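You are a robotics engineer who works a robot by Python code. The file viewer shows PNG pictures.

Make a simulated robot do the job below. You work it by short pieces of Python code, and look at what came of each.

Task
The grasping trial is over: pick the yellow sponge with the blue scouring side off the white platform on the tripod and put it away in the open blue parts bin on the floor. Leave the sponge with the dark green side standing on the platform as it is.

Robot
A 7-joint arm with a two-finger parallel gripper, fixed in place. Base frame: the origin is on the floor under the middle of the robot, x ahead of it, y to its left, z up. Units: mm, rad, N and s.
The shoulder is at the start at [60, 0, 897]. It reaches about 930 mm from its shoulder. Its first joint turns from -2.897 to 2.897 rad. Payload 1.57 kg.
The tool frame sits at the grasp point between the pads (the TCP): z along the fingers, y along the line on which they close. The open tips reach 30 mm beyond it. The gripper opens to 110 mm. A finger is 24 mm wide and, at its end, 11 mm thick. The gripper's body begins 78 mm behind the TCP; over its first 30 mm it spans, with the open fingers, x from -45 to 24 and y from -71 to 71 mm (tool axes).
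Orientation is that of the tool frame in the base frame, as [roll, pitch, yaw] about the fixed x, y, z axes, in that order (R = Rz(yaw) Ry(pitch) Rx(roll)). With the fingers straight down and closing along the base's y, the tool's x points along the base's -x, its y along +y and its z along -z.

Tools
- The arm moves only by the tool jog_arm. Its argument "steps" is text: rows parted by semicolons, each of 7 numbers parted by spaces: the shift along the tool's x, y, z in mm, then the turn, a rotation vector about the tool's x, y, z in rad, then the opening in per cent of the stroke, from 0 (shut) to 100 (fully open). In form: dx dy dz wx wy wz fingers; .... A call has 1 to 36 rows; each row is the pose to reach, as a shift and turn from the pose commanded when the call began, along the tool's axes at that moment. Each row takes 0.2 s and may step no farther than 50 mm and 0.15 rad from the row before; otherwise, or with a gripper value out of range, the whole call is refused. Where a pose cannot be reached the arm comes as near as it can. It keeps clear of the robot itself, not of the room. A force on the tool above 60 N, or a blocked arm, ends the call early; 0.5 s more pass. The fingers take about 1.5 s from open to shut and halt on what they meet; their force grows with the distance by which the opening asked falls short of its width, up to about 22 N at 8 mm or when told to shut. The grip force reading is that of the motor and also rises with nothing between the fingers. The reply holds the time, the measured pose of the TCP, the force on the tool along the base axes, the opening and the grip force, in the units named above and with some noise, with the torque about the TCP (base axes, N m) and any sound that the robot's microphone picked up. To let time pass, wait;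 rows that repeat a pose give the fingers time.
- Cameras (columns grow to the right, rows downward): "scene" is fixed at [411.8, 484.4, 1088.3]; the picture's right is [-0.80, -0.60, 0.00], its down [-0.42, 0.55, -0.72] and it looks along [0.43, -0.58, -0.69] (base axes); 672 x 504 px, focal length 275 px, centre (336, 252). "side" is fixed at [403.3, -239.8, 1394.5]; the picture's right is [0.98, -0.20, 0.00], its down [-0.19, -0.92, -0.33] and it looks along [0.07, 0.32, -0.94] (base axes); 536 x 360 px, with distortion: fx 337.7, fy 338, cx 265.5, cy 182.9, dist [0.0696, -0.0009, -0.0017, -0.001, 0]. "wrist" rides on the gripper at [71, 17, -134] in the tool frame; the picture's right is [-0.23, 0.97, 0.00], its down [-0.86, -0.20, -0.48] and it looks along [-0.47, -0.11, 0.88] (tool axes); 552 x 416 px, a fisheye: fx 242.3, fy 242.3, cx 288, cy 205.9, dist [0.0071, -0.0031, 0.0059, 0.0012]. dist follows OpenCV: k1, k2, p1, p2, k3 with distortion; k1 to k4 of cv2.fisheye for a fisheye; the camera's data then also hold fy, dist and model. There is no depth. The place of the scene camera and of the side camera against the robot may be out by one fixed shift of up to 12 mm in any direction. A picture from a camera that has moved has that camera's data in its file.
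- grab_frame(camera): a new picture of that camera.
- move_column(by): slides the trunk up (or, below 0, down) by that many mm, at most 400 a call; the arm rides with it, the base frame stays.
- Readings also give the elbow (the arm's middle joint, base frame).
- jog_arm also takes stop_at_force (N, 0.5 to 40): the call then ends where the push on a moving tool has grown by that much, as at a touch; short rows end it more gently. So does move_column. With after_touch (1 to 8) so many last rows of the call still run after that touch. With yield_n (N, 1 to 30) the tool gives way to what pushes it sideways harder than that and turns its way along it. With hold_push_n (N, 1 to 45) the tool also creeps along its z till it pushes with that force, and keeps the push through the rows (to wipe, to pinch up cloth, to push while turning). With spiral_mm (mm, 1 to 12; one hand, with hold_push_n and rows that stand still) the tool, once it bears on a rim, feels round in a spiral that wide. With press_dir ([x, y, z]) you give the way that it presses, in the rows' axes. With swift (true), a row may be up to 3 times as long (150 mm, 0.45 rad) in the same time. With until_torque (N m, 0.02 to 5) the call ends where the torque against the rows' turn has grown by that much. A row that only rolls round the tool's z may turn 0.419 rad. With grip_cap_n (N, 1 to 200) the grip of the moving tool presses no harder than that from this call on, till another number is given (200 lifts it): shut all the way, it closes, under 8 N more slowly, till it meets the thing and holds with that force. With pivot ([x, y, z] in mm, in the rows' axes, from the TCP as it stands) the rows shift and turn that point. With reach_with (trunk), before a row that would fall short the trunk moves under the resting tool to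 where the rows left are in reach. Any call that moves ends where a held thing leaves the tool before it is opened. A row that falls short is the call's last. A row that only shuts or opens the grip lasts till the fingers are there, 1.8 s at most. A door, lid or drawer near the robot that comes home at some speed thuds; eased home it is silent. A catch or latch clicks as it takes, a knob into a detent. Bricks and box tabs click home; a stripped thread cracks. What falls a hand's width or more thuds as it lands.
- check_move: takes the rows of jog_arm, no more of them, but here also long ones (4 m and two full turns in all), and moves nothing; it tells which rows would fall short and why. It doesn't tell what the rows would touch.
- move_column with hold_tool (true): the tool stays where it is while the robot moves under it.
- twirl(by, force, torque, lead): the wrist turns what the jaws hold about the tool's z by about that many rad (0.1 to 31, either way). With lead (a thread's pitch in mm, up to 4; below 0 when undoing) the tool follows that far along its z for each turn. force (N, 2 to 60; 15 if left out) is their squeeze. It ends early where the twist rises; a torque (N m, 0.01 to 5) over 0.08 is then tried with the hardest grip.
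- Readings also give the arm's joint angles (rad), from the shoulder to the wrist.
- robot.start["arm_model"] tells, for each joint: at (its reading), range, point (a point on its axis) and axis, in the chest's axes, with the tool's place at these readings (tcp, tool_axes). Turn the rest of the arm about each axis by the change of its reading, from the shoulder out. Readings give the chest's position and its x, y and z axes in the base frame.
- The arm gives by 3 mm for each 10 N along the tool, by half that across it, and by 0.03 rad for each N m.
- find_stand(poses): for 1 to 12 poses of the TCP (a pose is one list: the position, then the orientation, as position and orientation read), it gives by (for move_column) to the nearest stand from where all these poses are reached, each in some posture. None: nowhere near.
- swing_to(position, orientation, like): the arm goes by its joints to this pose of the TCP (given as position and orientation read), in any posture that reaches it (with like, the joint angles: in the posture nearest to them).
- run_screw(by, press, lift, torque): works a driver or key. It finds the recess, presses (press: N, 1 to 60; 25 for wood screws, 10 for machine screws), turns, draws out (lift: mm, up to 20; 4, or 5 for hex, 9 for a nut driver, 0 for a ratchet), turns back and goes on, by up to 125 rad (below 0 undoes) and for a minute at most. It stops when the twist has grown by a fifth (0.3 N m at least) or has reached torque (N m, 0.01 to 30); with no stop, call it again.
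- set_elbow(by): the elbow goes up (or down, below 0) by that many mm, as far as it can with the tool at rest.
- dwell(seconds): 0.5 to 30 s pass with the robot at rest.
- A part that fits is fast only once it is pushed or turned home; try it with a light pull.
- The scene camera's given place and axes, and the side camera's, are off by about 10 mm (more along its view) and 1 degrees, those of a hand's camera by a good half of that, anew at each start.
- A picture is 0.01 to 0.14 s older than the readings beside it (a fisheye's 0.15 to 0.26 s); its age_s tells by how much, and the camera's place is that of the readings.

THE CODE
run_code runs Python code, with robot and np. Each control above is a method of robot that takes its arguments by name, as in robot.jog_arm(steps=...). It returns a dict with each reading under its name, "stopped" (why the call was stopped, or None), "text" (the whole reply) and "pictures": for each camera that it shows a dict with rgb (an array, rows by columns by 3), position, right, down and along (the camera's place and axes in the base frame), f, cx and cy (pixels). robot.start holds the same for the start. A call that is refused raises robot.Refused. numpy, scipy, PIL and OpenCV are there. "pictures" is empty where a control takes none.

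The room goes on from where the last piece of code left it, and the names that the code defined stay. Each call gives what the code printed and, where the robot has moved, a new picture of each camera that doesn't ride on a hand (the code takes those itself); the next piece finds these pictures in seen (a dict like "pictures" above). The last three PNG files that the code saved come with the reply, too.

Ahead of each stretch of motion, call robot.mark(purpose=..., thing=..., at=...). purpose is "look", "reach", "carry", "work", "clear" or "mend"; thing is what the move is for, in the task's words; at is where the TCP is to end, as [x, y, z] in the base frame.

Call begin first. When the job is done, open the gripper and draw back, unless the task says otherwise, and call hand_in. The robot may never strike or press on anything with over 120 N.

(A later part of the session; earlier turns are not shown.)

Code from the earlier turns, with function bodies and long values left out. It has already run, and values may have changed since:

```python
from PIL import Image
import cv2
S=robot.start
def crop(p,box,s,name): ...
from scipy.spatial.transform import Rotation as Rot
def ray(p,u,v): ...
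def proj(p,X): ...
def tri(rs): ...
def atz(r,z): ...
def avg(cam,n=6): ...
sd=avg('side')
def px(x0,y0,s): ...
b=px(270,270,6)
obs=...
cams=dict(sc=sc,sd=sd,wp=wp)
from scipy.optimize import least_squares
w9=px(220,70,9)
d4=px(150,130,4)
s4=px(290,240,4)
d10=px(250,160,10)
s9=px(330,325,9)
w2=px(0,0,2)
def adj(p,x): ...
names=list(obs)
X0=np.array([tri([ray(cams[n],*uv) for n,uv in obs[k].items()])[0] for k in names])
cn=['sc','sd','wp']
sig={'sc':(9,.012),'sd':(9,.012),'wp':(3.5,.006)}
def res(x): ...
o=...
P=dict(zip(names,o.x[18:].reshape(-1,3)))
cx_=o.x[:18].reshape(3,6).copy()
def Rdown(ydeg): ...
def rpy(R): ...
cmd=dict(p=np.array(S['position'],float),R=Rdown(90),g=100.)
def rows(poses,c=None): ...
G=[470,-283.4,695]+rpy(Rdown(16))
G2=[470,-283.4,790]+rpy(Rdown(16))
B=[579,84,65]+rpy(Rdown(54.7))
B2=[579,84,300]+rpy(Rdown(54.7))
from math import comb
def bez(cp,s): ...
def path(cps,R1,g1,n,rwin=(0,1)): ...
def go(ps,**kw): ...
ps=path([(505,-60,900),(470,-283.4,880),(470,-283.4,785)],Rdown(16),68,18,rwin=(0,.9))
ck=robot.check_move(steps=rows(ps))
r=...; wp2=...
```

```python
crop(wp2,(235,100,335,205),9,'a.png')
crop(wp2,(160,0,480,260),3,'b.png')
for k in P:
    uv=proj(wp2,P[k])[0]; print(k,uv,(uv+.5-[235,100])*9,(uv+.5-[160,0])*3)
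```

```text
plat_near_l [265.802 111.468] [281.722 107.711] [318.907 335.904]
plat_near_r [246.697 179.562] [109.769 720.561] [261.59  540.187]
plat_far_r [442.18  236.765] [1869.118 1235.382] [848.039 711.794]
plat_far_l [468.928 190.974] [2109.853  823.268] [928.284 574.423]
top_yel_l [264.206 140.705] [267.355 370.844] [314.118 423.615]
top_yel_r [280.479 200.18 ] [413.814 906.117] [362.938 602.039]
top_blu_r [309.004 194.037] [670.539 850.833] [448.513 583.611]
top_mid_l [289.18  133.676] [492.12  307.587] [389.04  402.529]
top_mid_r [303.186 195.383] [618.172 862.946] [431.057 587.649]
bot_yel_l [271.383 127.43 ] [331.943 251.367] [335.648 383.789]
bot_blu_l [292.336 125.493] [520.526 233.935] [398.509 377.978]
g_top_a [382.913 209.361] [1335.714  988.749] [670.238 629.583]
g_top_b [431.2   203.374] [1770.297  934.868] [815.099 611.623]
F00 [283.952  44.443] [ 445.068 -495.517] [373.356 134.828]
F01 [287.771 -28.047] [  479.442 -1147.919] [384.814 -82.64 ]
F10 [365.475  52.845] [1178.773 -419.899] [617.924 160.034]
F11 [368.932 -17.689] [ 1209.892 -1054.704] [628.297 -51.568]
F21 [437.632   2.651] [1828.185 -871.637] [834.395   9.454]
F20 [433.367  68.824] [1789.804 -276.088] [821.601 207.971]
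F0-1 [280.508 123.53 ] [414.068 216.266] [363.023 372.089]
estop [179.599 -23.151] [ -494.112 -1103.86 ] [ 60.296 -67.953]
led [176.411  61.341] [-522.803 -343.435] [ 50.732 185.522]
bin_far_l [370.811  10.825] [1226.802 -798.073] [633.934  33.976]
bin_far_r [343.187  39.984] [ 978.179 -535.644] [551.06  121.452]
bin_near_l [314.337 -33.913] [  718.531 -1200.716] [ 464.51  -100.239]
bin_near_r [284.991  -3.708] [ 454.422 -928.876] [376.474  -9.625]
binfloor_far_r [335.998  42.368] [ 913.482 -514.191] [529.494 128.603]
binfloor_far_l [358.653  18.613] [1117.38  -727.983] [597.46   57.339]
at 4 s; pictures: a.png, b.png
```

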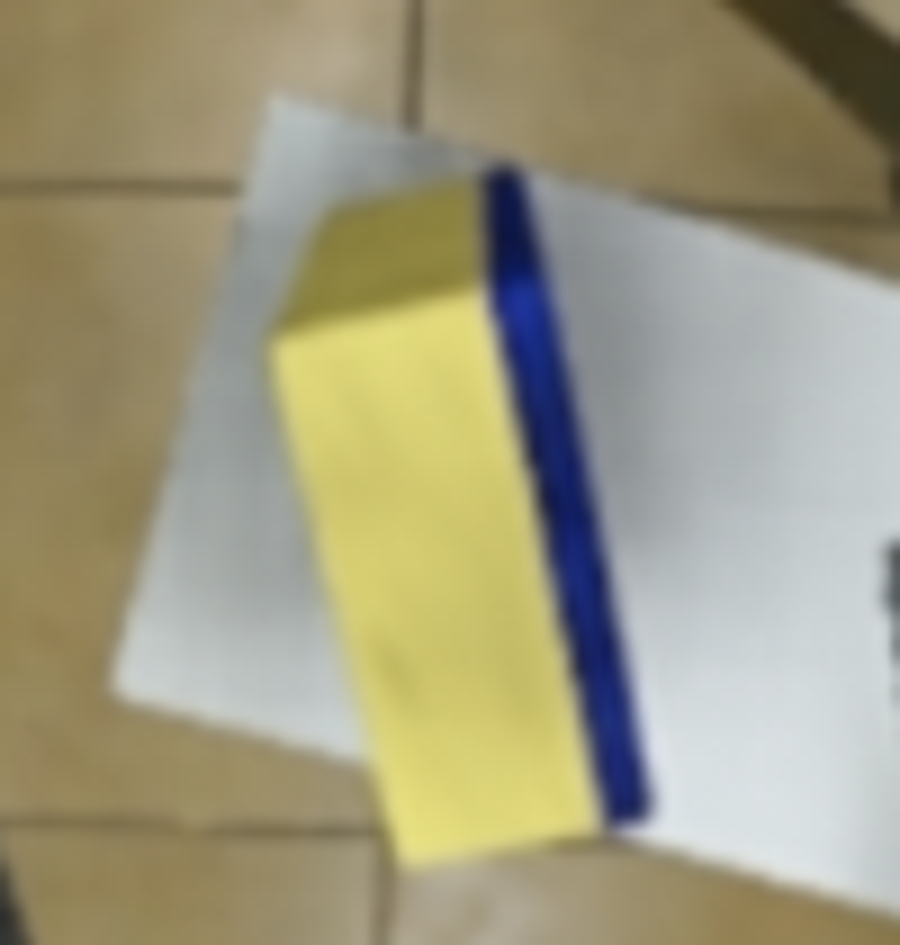

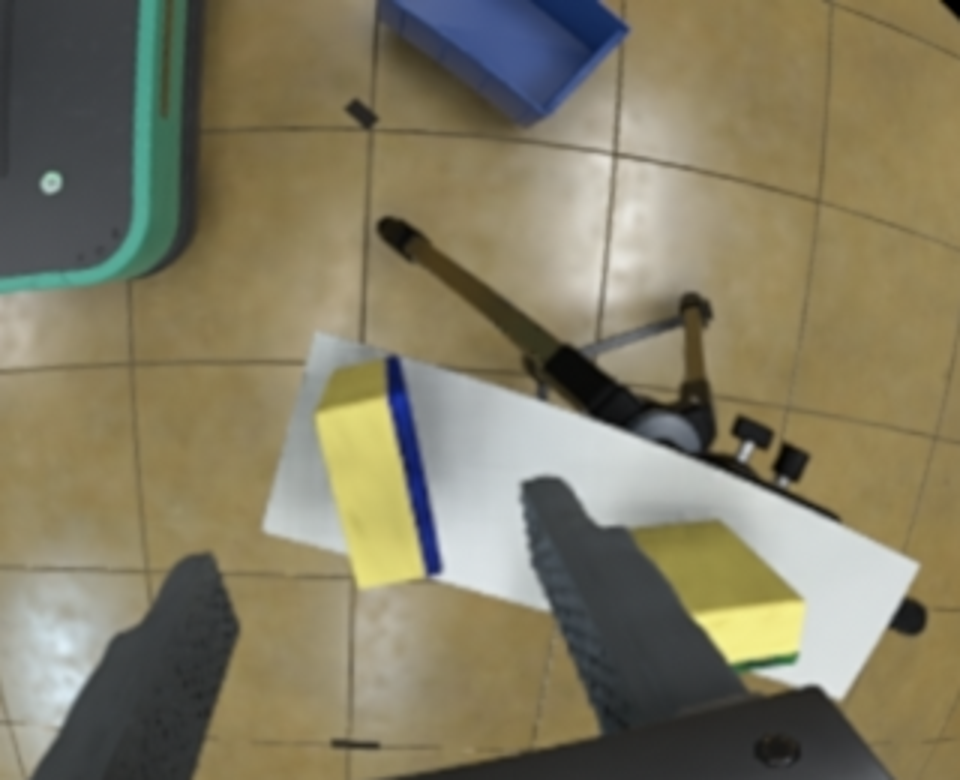

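```python
e9=px(235,100,9);e3=px(160,0,3)
for k,uv in {'plat_near_l':e9(273,90),'plat_near_r':e9(108,694),'plat_far_l':e3(920,565),'top_yel_l':e9(270,343),'top_yel_r':e9(403,873),'top_blu_r':e9(657,820),'top_mid_l':e9(486,285),'top_mid_r':e9(608,830),'bot_yel_l':e9(328,208),'bot_blu_l':e9(517,160),'g_top_b':e3(803,600),'F00':e3(371,130),'F10':e3(615,154),'F20':e3(820,202),'led':e3(51,182),'bin_far_l':e3(631,30),'bin_far_r':e3(548,116)}.items(): obs[k]['w2']=uv
obs['top_blu_l']=dict(sd=b(210,113),w2=e9(535,275)) if callable(b) else None
cams['w2']=wp2
def adjw(p,x):
    M=np.stack([p['right'],p['down'],p['along']],1); return adj(p,np.r_[M@x[:3],M@x[3:6]])
def mk(x): return {n:(adj(cams[n],x[:6]) if n=='sc' else adj(cams[n],x[6:12]) if n=='sd' else adjw(cams[n],x[12:18])) for n in cams}
def bundle():
    names=list(obs); X0=np.array([tri([ray(cams[n],*uv) for n,uv in obs[k].items()])[0] for k in names])
    def res(x):
        cs=mk(x);Pp=x[18:].reshape(-1,3);r=[]
        for i,n in enumerate(cn): r+=list(x[6*i:6*i+3]/sig[n][0])+list(x[6*i+3:6*i+6]/sig[n][1])
        for k,X in zip(names,Pp):
            for n,uv in obs[k].items(): r+=list((proj(cs[n],X)[0]-uv)/.5)
            if k[0]=='F': r.append(X[2]/.5)
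        return np.array(r)
    o=least_squares(res,np.r_[np.zeros(18),X0.ravel()],x_scale=np.r_[[1,1,1,.001,.001,.001]*3,np.ones(X0.size)],loss='soft_l1')
    print(o.x[:18].reshape(3,6),o.cost,np.abs(o.fun).max())
    return o.x[:18],dict(zip(names,o.x[18:].reshape(-1,3)))
xc,P=bundle();C=mk(xc)
for k in P: print(k,P[k])
ctr=np.mean([P[k] for k in('top_yel_l','top_yel_r','top_blu_l','top_blu_r')],0)
dl=P['top_yel_l']+P['top_blu_l']+P['top_mid_l']-P['top_yel_r']-P['top_blu_r']-P['top_mid_r']
print(ctr,np.degrees(np.arctan2(dl[1],dl[0]))-90,np.linalg.norm(dl)/3)
# finger-tip check
Rm=Rot.from_euler('xyz',r['orientation']).as_matrix();pm=np.array(r['position'])
for s in(-1,1):
    X=pm+Rm@[0,s*(38+5),30]; print((proj(C['sc'],X)[0]+.5-[420,90])*6,(proj(C['w2'],pm+Rm@[0,s*38,30])[0]+.5-[160,0])*3)
```

```text
[[  5.64  -11.018  -0.692   0.015  -0.013   0.001]
 [  5.075 -14.809  -6.128  -0.005   0.011   0.001]
 [  2.971   1.655  -2.839  -0.003   0.005   0.002]] 15.416035033468678 1.6453889739537775
plat_near_l [ 445.403 -241.481  628.132]
plat_near_r [ 423.034 -328.539  630.326]
plat_far_r [ 743.475 -410.568  630.658]
plat_far_l [ 766.589 -323.313  628.668]
top_yel_l [ 452.196 -258.059  711.374]
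top_yel_r [ 467.721 -314.45   713.151]
top_blu_r [ 494.406 -307.286  712.14 ]
top_mid_l [ 473.117 -251.396  710.658]
top_mid_r [ 489.129 -308.532  712.724]
bot_yel_l [ 453.137 -256.953  631.499]
bot_blu_l [ 477.767 -249.523  630.351]
g_top_a [ 573.186 -320.46   711.152]
g_top_b [ 630.362 -310.348  710.883]
F00 [449.73  -49.869  -0.008]
F01 [447.809 251.03   -0.025]
F10 [749.564 -47.88   -0.018]
F11 [748.372 250.842   0.004]
F21 [1048.425  250.849    0.018]
F20 [1049.591  -47.146   -0.014]
F0-1 [ 451.355 -349.387    0.008]
estop [159.381 128.739 262.078]
led [ 160.606 -130.279  254.605]
bin_far_l [721.034  81.104 123.084]
bin_far_r [635.516 -38.823 124.851]
bin_near_l [531.869 216.359 129.132]
bin_near_r [446.919  95.79  124.185]
binfloor_far_r [633.677 -26.643  11.878]
binfloor_far_l [711.716  80.929  11.138]
top_blu_l [ 477.773 -249.092  716.47 ]
[ 473.024 -282.222  713.284] 15.669234869846207 59.45037546705313
[628.989 492.39 ] [227.667 580.09 ]
[400.395 459.967] [518.329 516.731]
at 4 s; pictures: none, as the robot has not moved
```

```python
robot.mark(purpose='reach',thing='yellow sponge with the blue scouring side',at=[473,-282.3,695])
ps=path([(473,-282.3,755),(473,-282.3,725),(473,-282.3,695)],Rdown(15.7),55,7)
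r=go(ps)
if r['stopped'] is None and np.linalg.norm(r['force'])<3:
    r=go([(cmd['p'],cmd['R'],0)],grip_cap_n=9)
wp3=avg('wrist',3);sc3=avg('scene',3)
crop(wp3,(0,0,552,416),2,'a.png')
crop(sc3,(400,100,560,240),6,'b.png')
```

```text
t: 6.0
position: [474.3, -282.3, 694.5]
orientation: [3.141, 0.002, 1.846]
force: [0.5, -0.3, -0.1]
moment: [0.0, -0.01, 0.0]
finger_gap: 60.0
grasp_force: 0.0
joint angles: [0.597, 0.293, 0.501, 1.421, 0.0, 0.929, 0.7]
elbow: [211.9, -104.0, 1129.8]
joints allow a turn about the tool's z of: [2.269, -3.665]
trunk travel left (down, up): [-304.0, 286.0]
chest position: [-0.6, 0.4, 896.9]
chest axes: [[1.0, 0.0, 0.0], [0.0, 1.0, 0.0], [0.0, 0.0, 1.0]]
t: 8.3
position: [474.3, -282.4, 694.2]
orientation: [3.141, 0.002, 1.846]
force: [-0.8, 0.2, -0.1]
mean force: [-0.14, -0.07, 0.25]
moment: [0.01, 0.03, -0.01]
finger_gap: 24.6
grasp_force: 7.4
joint angles: [0.597, 0.293, 0.501, 1.419, 0.0, 0.929, 0.7]
elbow: [211.9, -104.0, 1129.8]
joints allow a turn about the tool's z of: [2.269, -3.665]
trunk travel left (down, up): [-304.0, 286.0]
chest position: [-0.6, 0.4, 896.9]
chest axes: [[1.0, 0.0, 0.0], [0.0, 1.0, 0.0], [0.0, 0.0, 1.0]]
at 8 s; pictures: scene, side, a.png, b.png
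```

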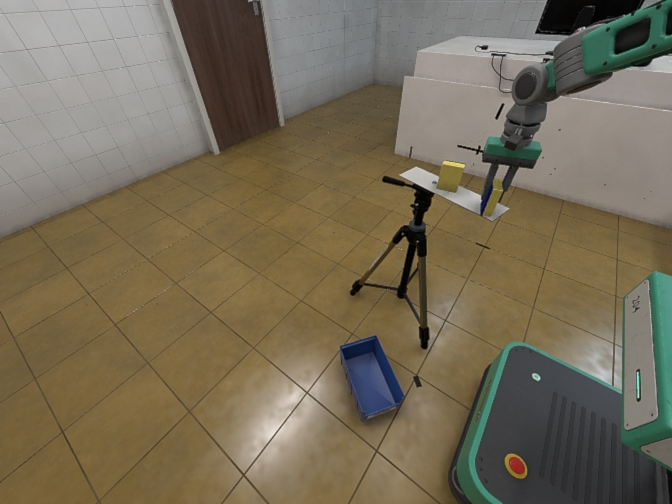

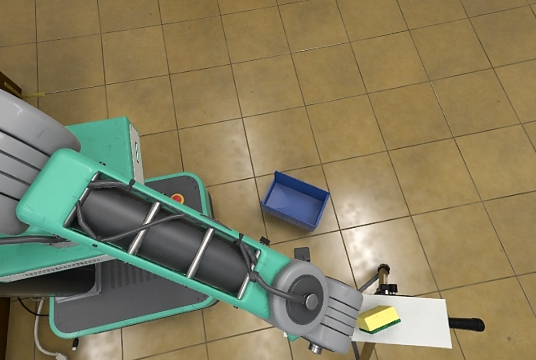

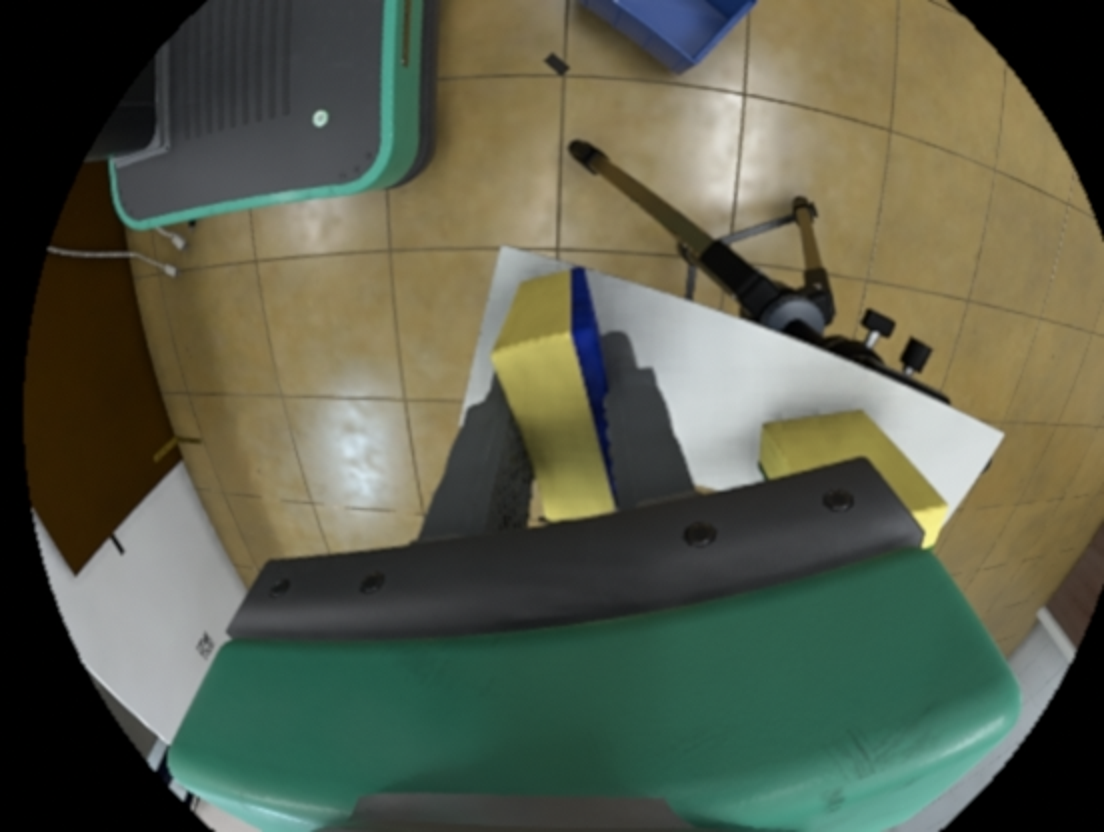

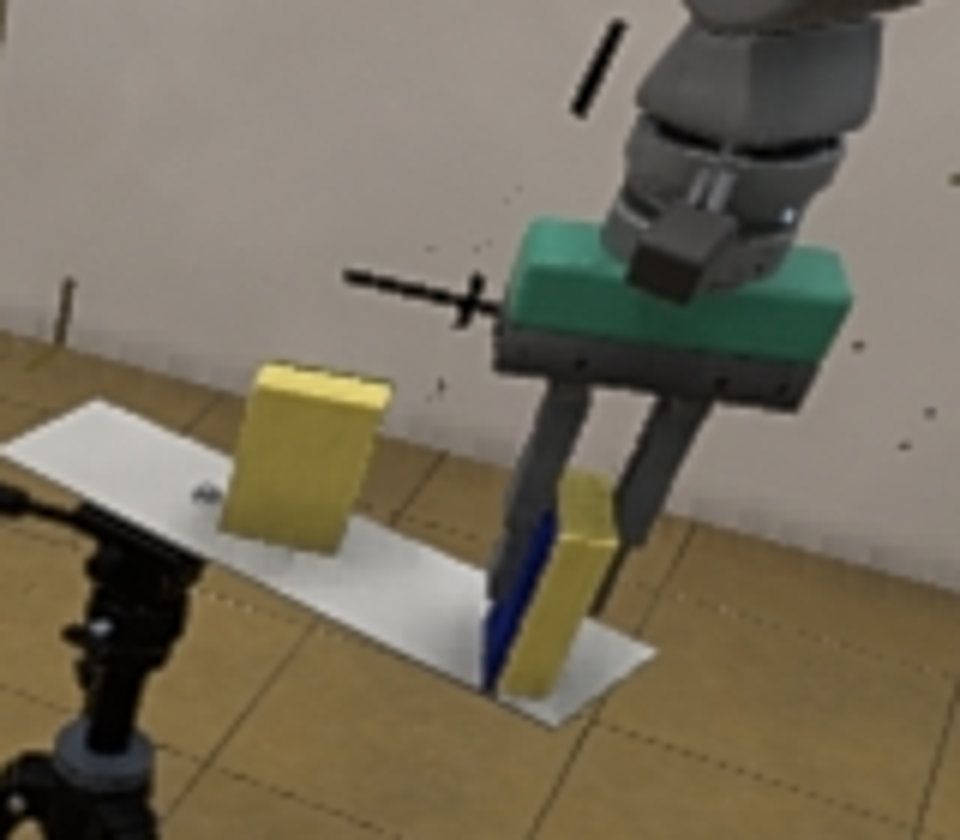

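```python
ps=path([(473,-282.3,770),(473,-282.3,810),(560,20,830),(583,88,720),(583,88,450)],Rdown(54.6),0,23,rwin=(.2,.9))
pp=np.array([p[0] for p in ps]);st=np.linalg.norm(np.diff(pp,axis=0),axis=1).max();print(pp,st)
ck=robot.check_move(steps=rows(ps));print(ck['text'])
ok=all(p[2]>725 for p in pp if -275<p[1]<-130)
if ck['text'].startswith('every row') and st<50 and ok:
    robot.mark(purpose='carry',thing='yellow sponge with the blue scouring side, to the blue parts bin',at=[583,88,72])
    r=go(ps)
    wp4=avg('wrist',4)
    crop(wp4,(0,0,552,416),2,'a.png')
```

```text
[[ 473.001 -282.297  698.655]
 [ 473.05  -282.127  709.182]
 [ 473.549 -280.396  725.814]
 [ 475.849 -272.435  746.376]
 [ 481.339 -253.483  764.821]
 [ 489.391 -225.767  777.141]
 [ 499.024 -192.723  783.669]
 [ 509.686 -156.279  784.963]
 [ 520.985 -117.814  780.993]
 [ 532.528  -78.7    771.306]
 [ 543.841  -40.579  755.243]
 [ 554.324   -5.488  732.337]
 [ 563.322   24.389  702.953]
 [ 570.362   47.542  668.765]
 [ 575.389   63.896  632.309]
 [ 578.713   74.575  595.992]
 [ 580.768   81.091  561.596]
 [ 581.953   84.797  530.367]
 [ 582.579   86.724  503.222]
 [ 582.867   87.602  480.93 ]
 [ 582.973   87.921  464.185]
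 [ 582.998   87.995  453.656]
 [ 583.      88.     450.   ]] 43.19683671839781
every row is in reach
t: 13.3
position: [584.5, 87.5, 449.2]
orientation: [3.138, -0.004, 2.52]
force: [0.6, 0.4, 0.4]
moment: [0.0, 0.02, 0.01]
finger_gap: 23.7
grasp_force: 7.5
joint angles: [-0.162, 0.92, 0.553, 1.038, -0.005, 0.628, 0.787]
elbow: [338.2, 48.7, 971.5]
joints allow a turn about the tool's z of: [2.094, -3.665]
trunk travel left (down, up): [-304.0, 286.0]
chest position: [-0.5, 0.5, 896.9]
chest axes: [[1.0, 0.0, -0.0001], [0.0, 1.0, -0.0001], [0.0001, 0.0001, 1.0]]
at 13 s; pictures: scene, side, a.png
```

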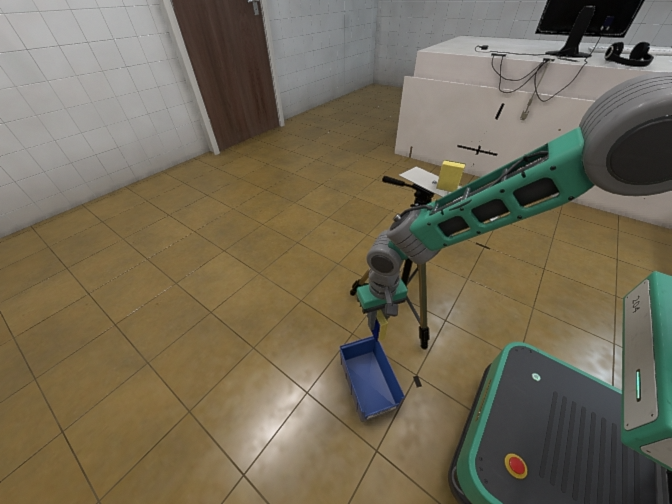

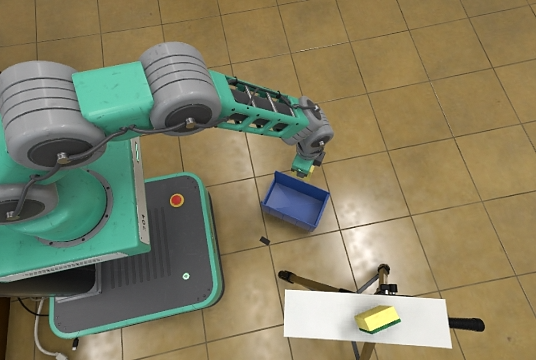

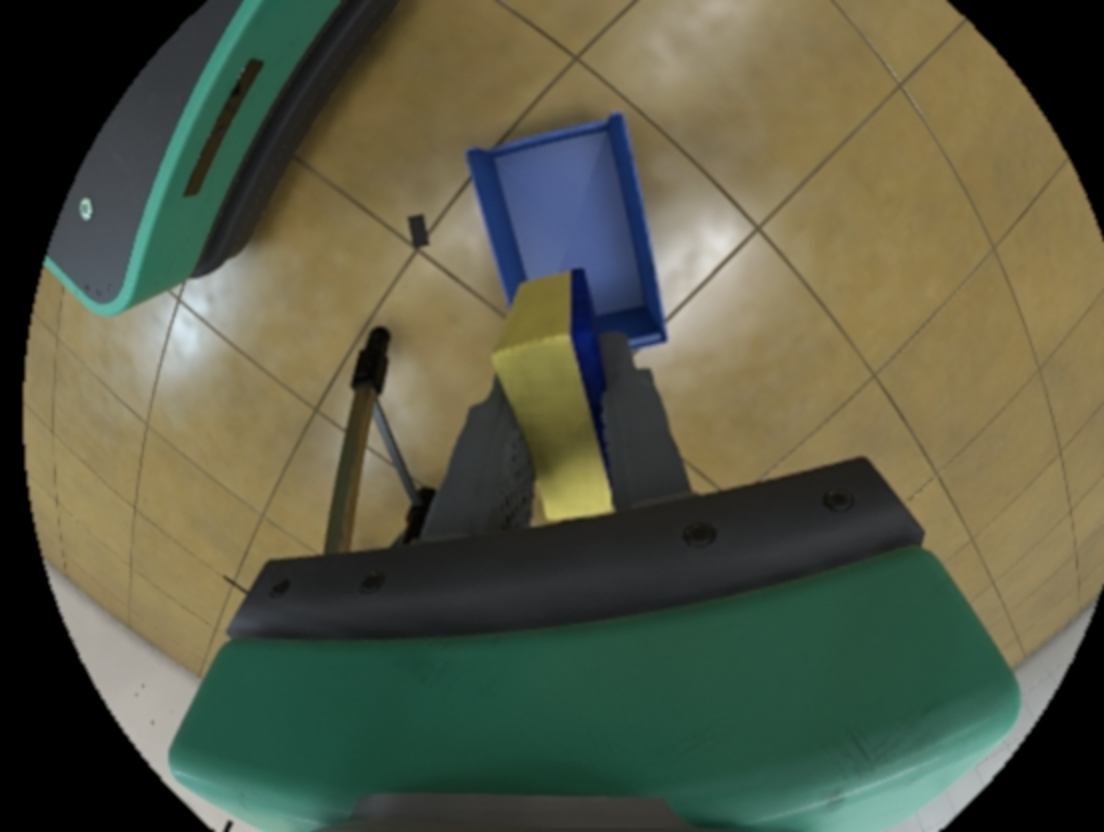

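```python
W4=adjw(wp4,xc[12:18])
im=cv2.resize(wp4['rgb'].astype(np.uint8)[45:185,220:350],None,fx=7,fy=7,interpolation=cv2.INTER_CUBIC)
for k in P:
    if k.startswith('bin'):
        uv=(proj(W4,P[k])[0]+.5-[220,45])*7; cv2.circle(im,tuple(int(v) for v in uv),4,(255,0,0),-1);print(k,uv)
for z in (5,125):
    uv=(proj(W4,[584.5,87.5,z])[0]+.5-[220,45])*7; cv2.circle(im,tuple(int(v) for v in uv),4,(0,255,0),-1)
Image.fromarray(im).save('a.png')
```

```text
bin_far_l [790.335 875.791]
bin_far_r [303.485 982.447]
bin_near_l [632.731  67.944]
bin_near_r [ 81.625 208.133]
binfloor_far_r [348.23  828.845]
binfloor_far_l [715.37  751.044]
at 13 s; pictures: a.png
```

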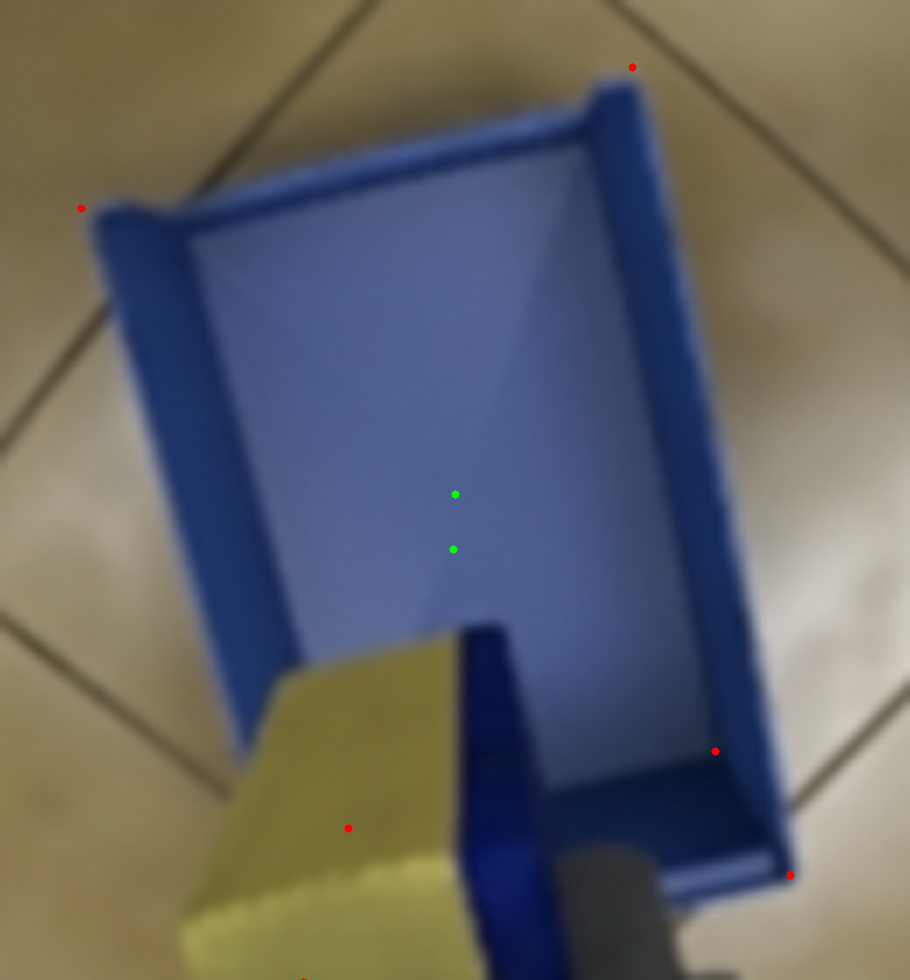

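```python
r=robot.move_column(by=-280);print(r['text'])
if r['stopped'] is None:
    cmd['p']=cmd['p']+[0,0,-280]
    ps=path([(583,88,84)],cmd['R'],0,6)
    ck=robot.check_move(steps=rows(ps+[((583,88,60),cmd['R'],0)]));print(ck['text'])
    if ck['text'].startswith('every row') and abs(r['position'][2]-170)<4:
        r=go(ps)
        if r['stopped'] is None and np.linalg.norm(r['force'])<2:
            r=go([((583,88,z),cmd['R'],0) for z in np.arange(82,61,-2.)],stop_at_force=2)
wp5=avg('wrist',4)
crop(wp5,(0,0,552,416),2,'a.png')
crop(avg('scene',3),(310,290,450,440),6,'b.png')
```

```text
t: 17.4
position: [583.1, 88.7, 170.5]
orientation: [3.139, -0.004, 2.52]
force: [0.3, -1.1, 0.9]
moment: [-0.03, 0.02, 0.01]
finger_gap: 23.7
grasp_force: 7.3
joint angles: [-0.164, 0.922, 0.583, 1.005, -0.005, 0.63, 0.789]
elbow: [340.8, 45.0, 689.2]
trunk travel left (down, up): [-24.0, 566.0]
chest position: [-0.8, 0.5, 622.8]
chest axes: [[1.0, 0.0, -0.0002], [0.0, 1.0, -0.0001], [0.0002, 0.0001, 1.0]]
every row is in reach
t: 19.1
position: [582.5, 88.1, 83.0]
orientation: [3.138, -0.004, 2.52]
force: [0.1, 0.7, -0.3]
moment: [0.02, 0.02, -0.03]
finger_gap: 23.7
grasp_force: 7.2
joint angles: [-0.164, 1.21, 0.534, 0.808, -0.005, 0.59, 0.789]
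elbow: [351.2, 48.5, 612.6]
joints allow a turn about the tool's z of: [2.094, -3.665]
trunk travel left (down, up): [-24.0, 566.0]
chest position: [0.1, -0.4, 621.9]
chest axes: [[1.0, 0.0, 0.0], [0.0, 1.0, -0.0001], [0.0, 0.0001, 1.0]]
t: 21.7
position: [584.2, 88.0, 66.9]
orientation: [3.138, -0.004, 2.52]
force: [0.5, 0.3, 3.1]
moment: [0.0, 0.01, -0.03]
finger_gap: 23.7
grasp_force: 7.3
joint angles: [-0.166, 1.274, 0.513, 0.761, -0.005, 0.592, 0.789]
elbow: [350.7, 47.9, 599.1]
joints allow a turn about the tool's z of: [2.094, -3.665]
trunk travel left (down, up): [-28.0, 562.0]
chest position: [0.1, -0.5, 621.9]
chest axes: [[1.0, 0.0, 0.0001], [0.0, 1.0, -0.0001], [-0.0001, 0.0001, 1.0]]
stopped in row 11: the force on the tool changed by as much as was asked; the commanded pose now lies on the row's line, as far along as the tool got
at 22 s; pictures: scene, side, a.png, b.png
```

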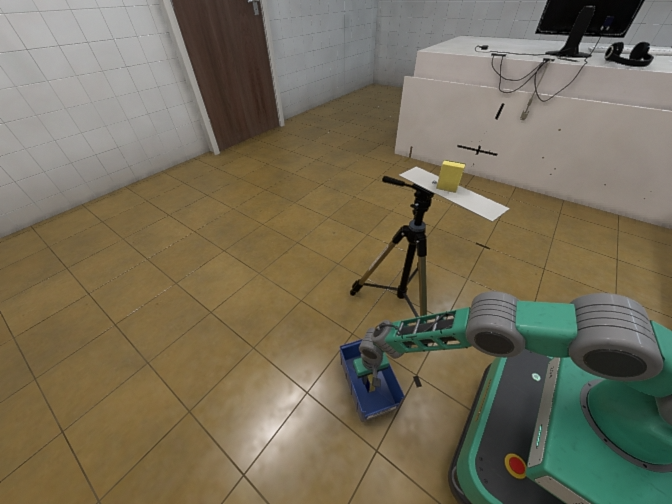

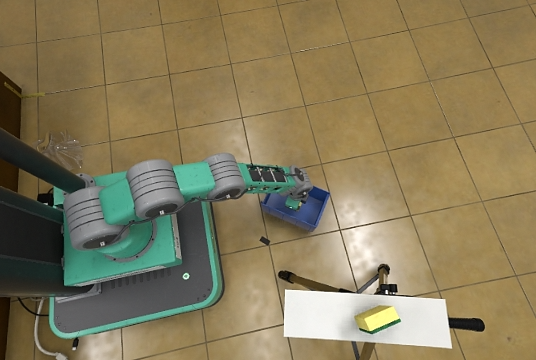

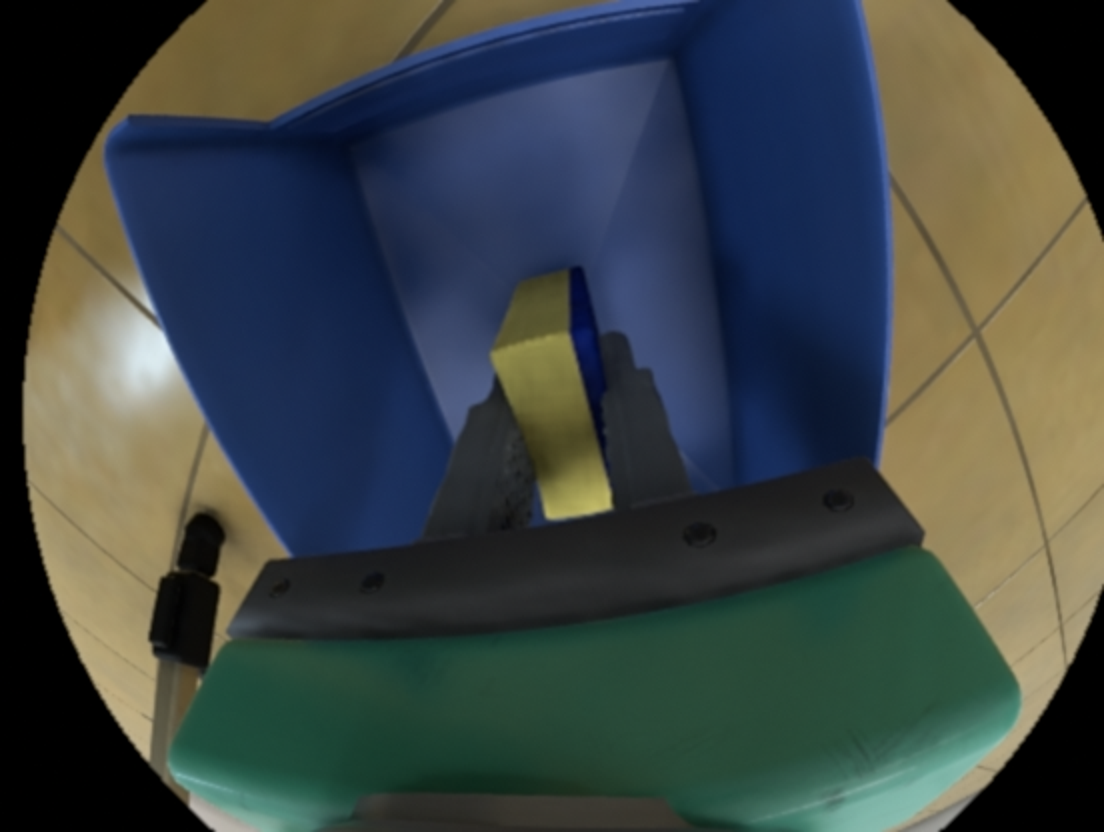

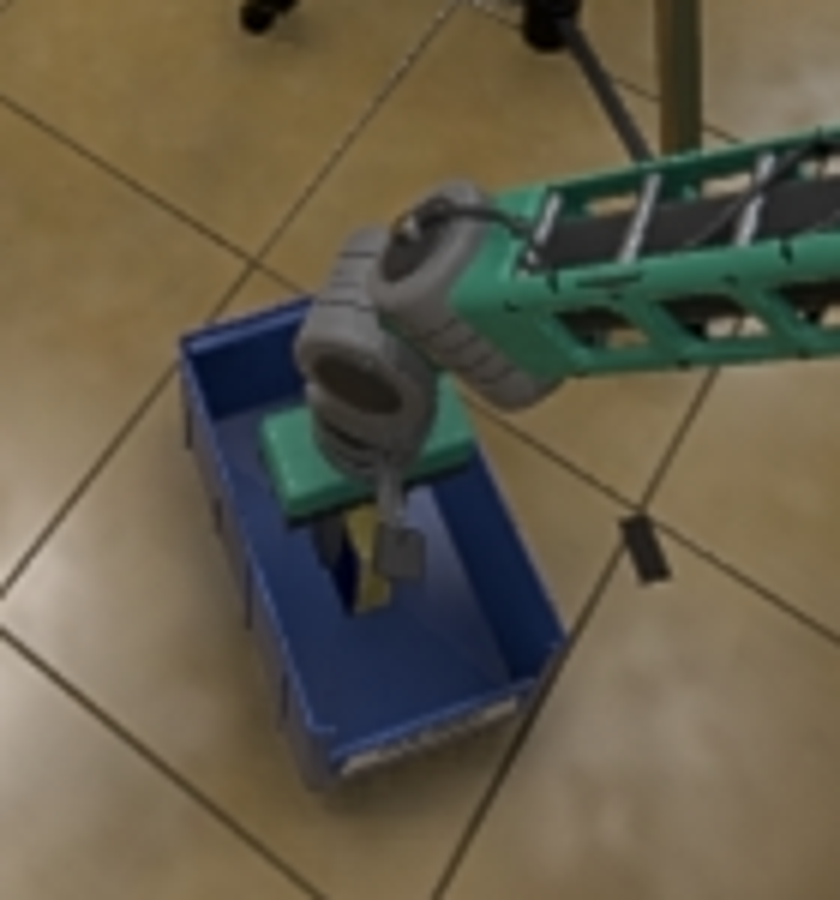

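```python
cmd['p']=np.array([583,88,67.])
robot.mark(purpose='clear',thing='yellow sponge with the blue scouring side, in the blue parts bin',at=[583,88,340])
r=go([(cmd['p'],cmd['R'],48)])
if r['finger_gap']>45:
    ps=path([(583,88,340)],cmd['R'],48,11)
    ps=[(p,R,float(np.interp(p[2],[180,300],[48,100]))) for p,R,g in ps]
    r=go(ps)
wp6=avg('wrist',4);sc6=avg('scene',4);sd6=avg('side',4)
crop(wp6,(0,0,552,416),2,'a.png')
both=dict(rgb=np.concatenate([sd['rgb'][160:360,240:500],sd6['rgb'][160:360,240:500]],1));crop(both,(0,0,520,200),3,'b.png')
crop(sc6,(310,290,450,440),6,'c.png')
```

```text
t: 22.7
position: [584.6, 88.0, 66.0]
orientation: [3.138, -0.004, 2.52]
force: [-0.4, 0.1, 0.3]
mean force: [-0.25, -0.03, 0.5]
moment: [0.01, -0.01, 0.05]
finger_gap: 53.3
grasp_force: 0.1
joint angles: [-0.164, 1.271, 0.515, 0.766, -0.005, 0.588, 0.787]
elbow: [350.7, 47.9, 599.1]
joints allow a turn about the tool's z of: [2.094, -3.665]
trunk travel left (down, up): [-28.0, 562.0]
chest position: [0.1, -0.4, 621.9]
chest axes: [[1.0, 0.0, 0.0], [0.0, 1.0, -0.0001], [0.0, 0.0001, 1.0]]
t: 25.4
position: [583.2, 87.3, 339.1]
orientation: [-3.141, 0.002, 2.521]
force: [-0.4, 0.6, 0.2]
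moment: [-0.01, -0.03, 0.03]
finger_gap: 109.6
grasp_force: 0.0
joint angles: [-0.169, 0.506, 0.55, 1.246, 0.003, 0.838, 0.787]
elbow: [285.5, 41.5, 803.6]
joints allow a turn about the tool's z of: [2.094, -3.665]
trunk travel left (down, up): [-28.0, 562.0]
chest position: [0.1, -0.4, 621.9]
chest axes: [[1.0, 0.0, -0.0001], [0.0, 1.0, -0.0001], [0.0001, 0.0001, 1.0]]
at 25 s; pictures: scene, side, a.png, b.png, c.png
```

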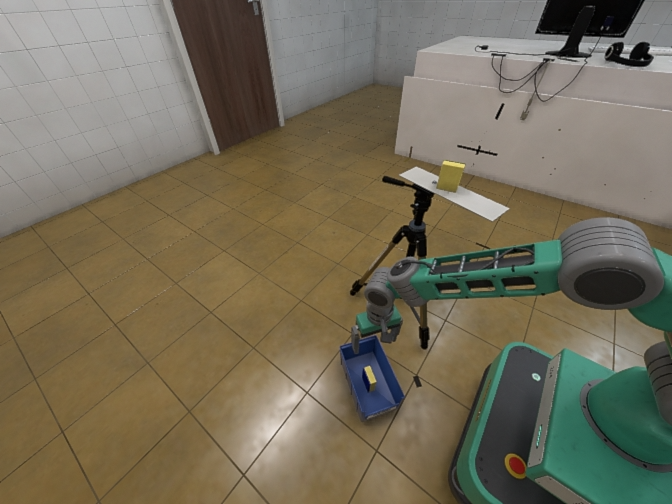

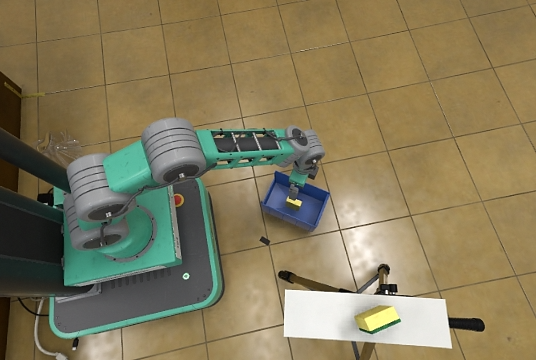

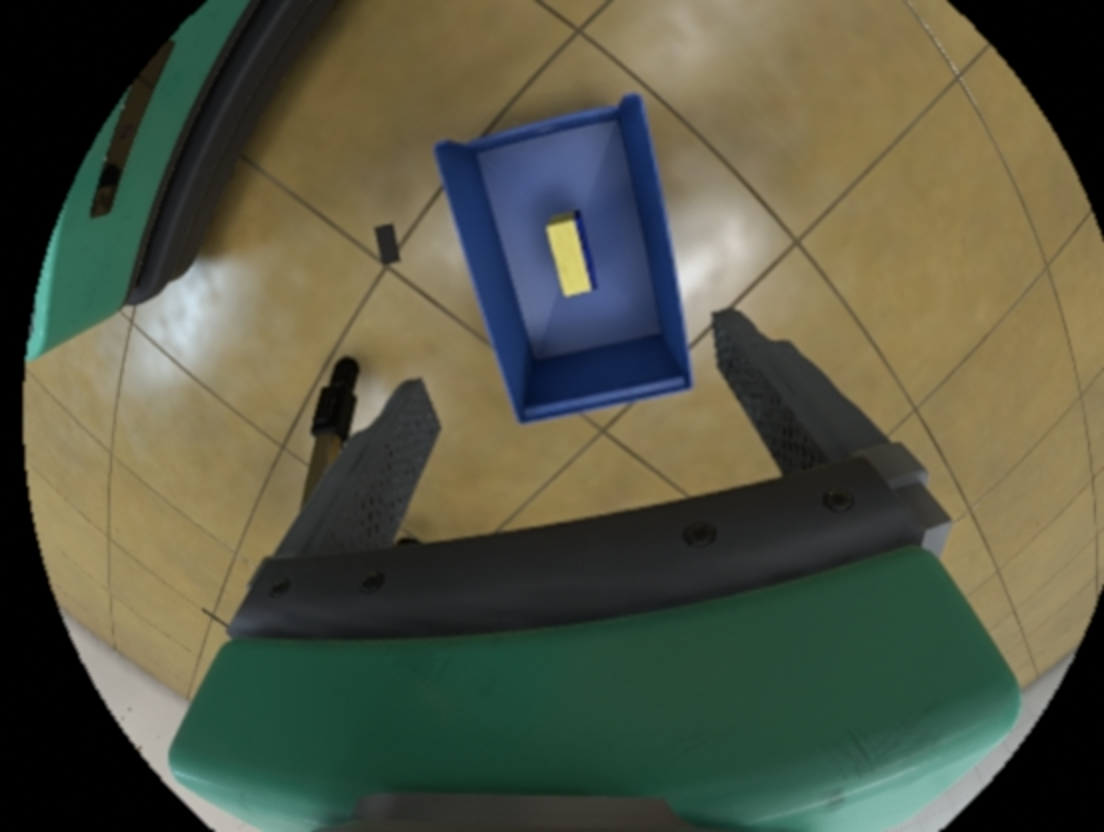

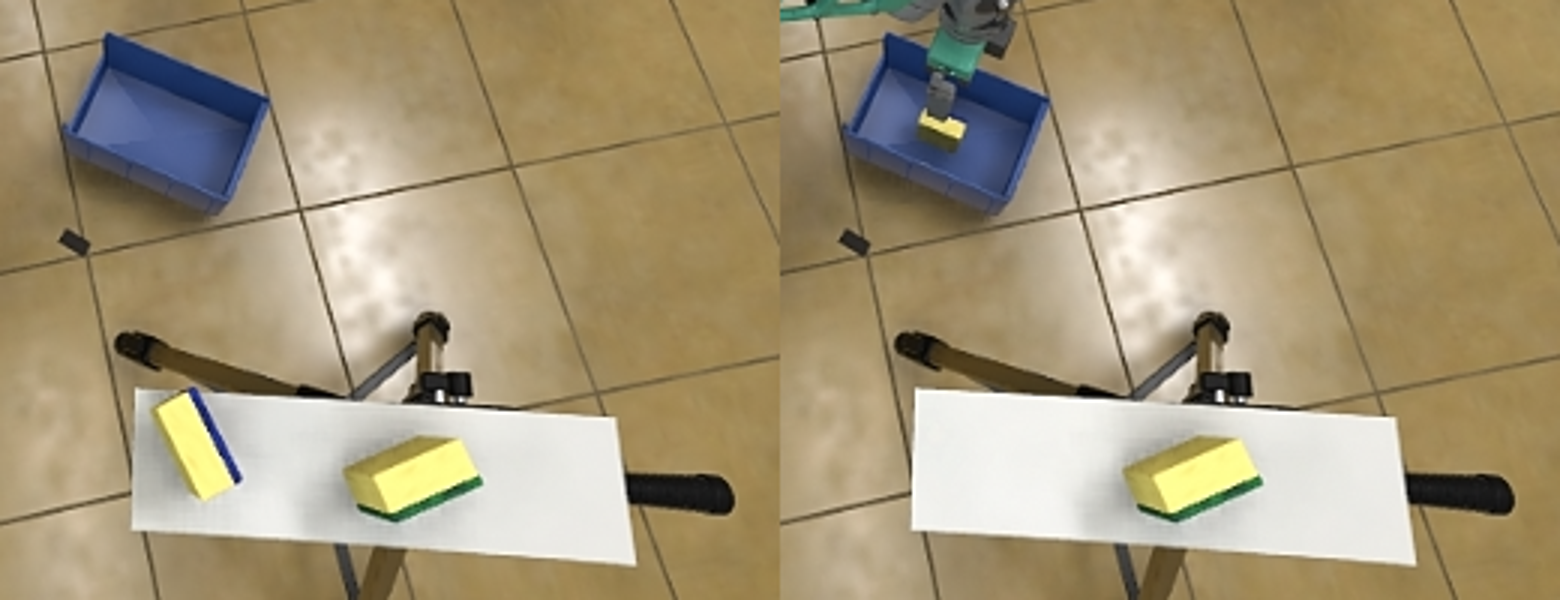

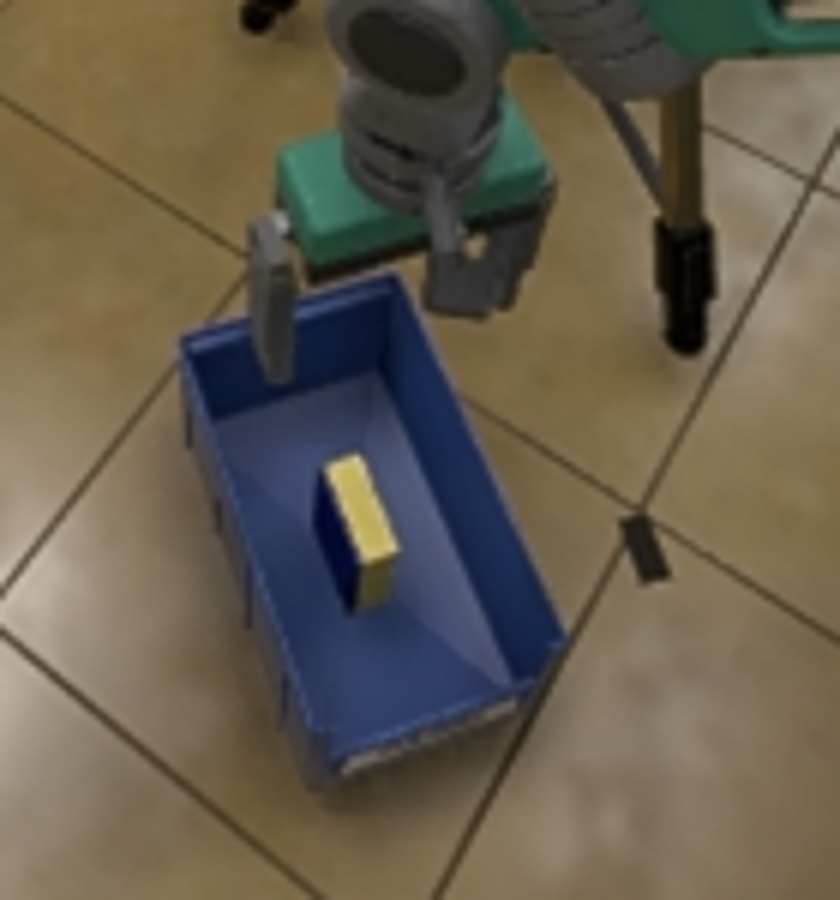

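Request:
hand_in()

```text
Handed in.
```

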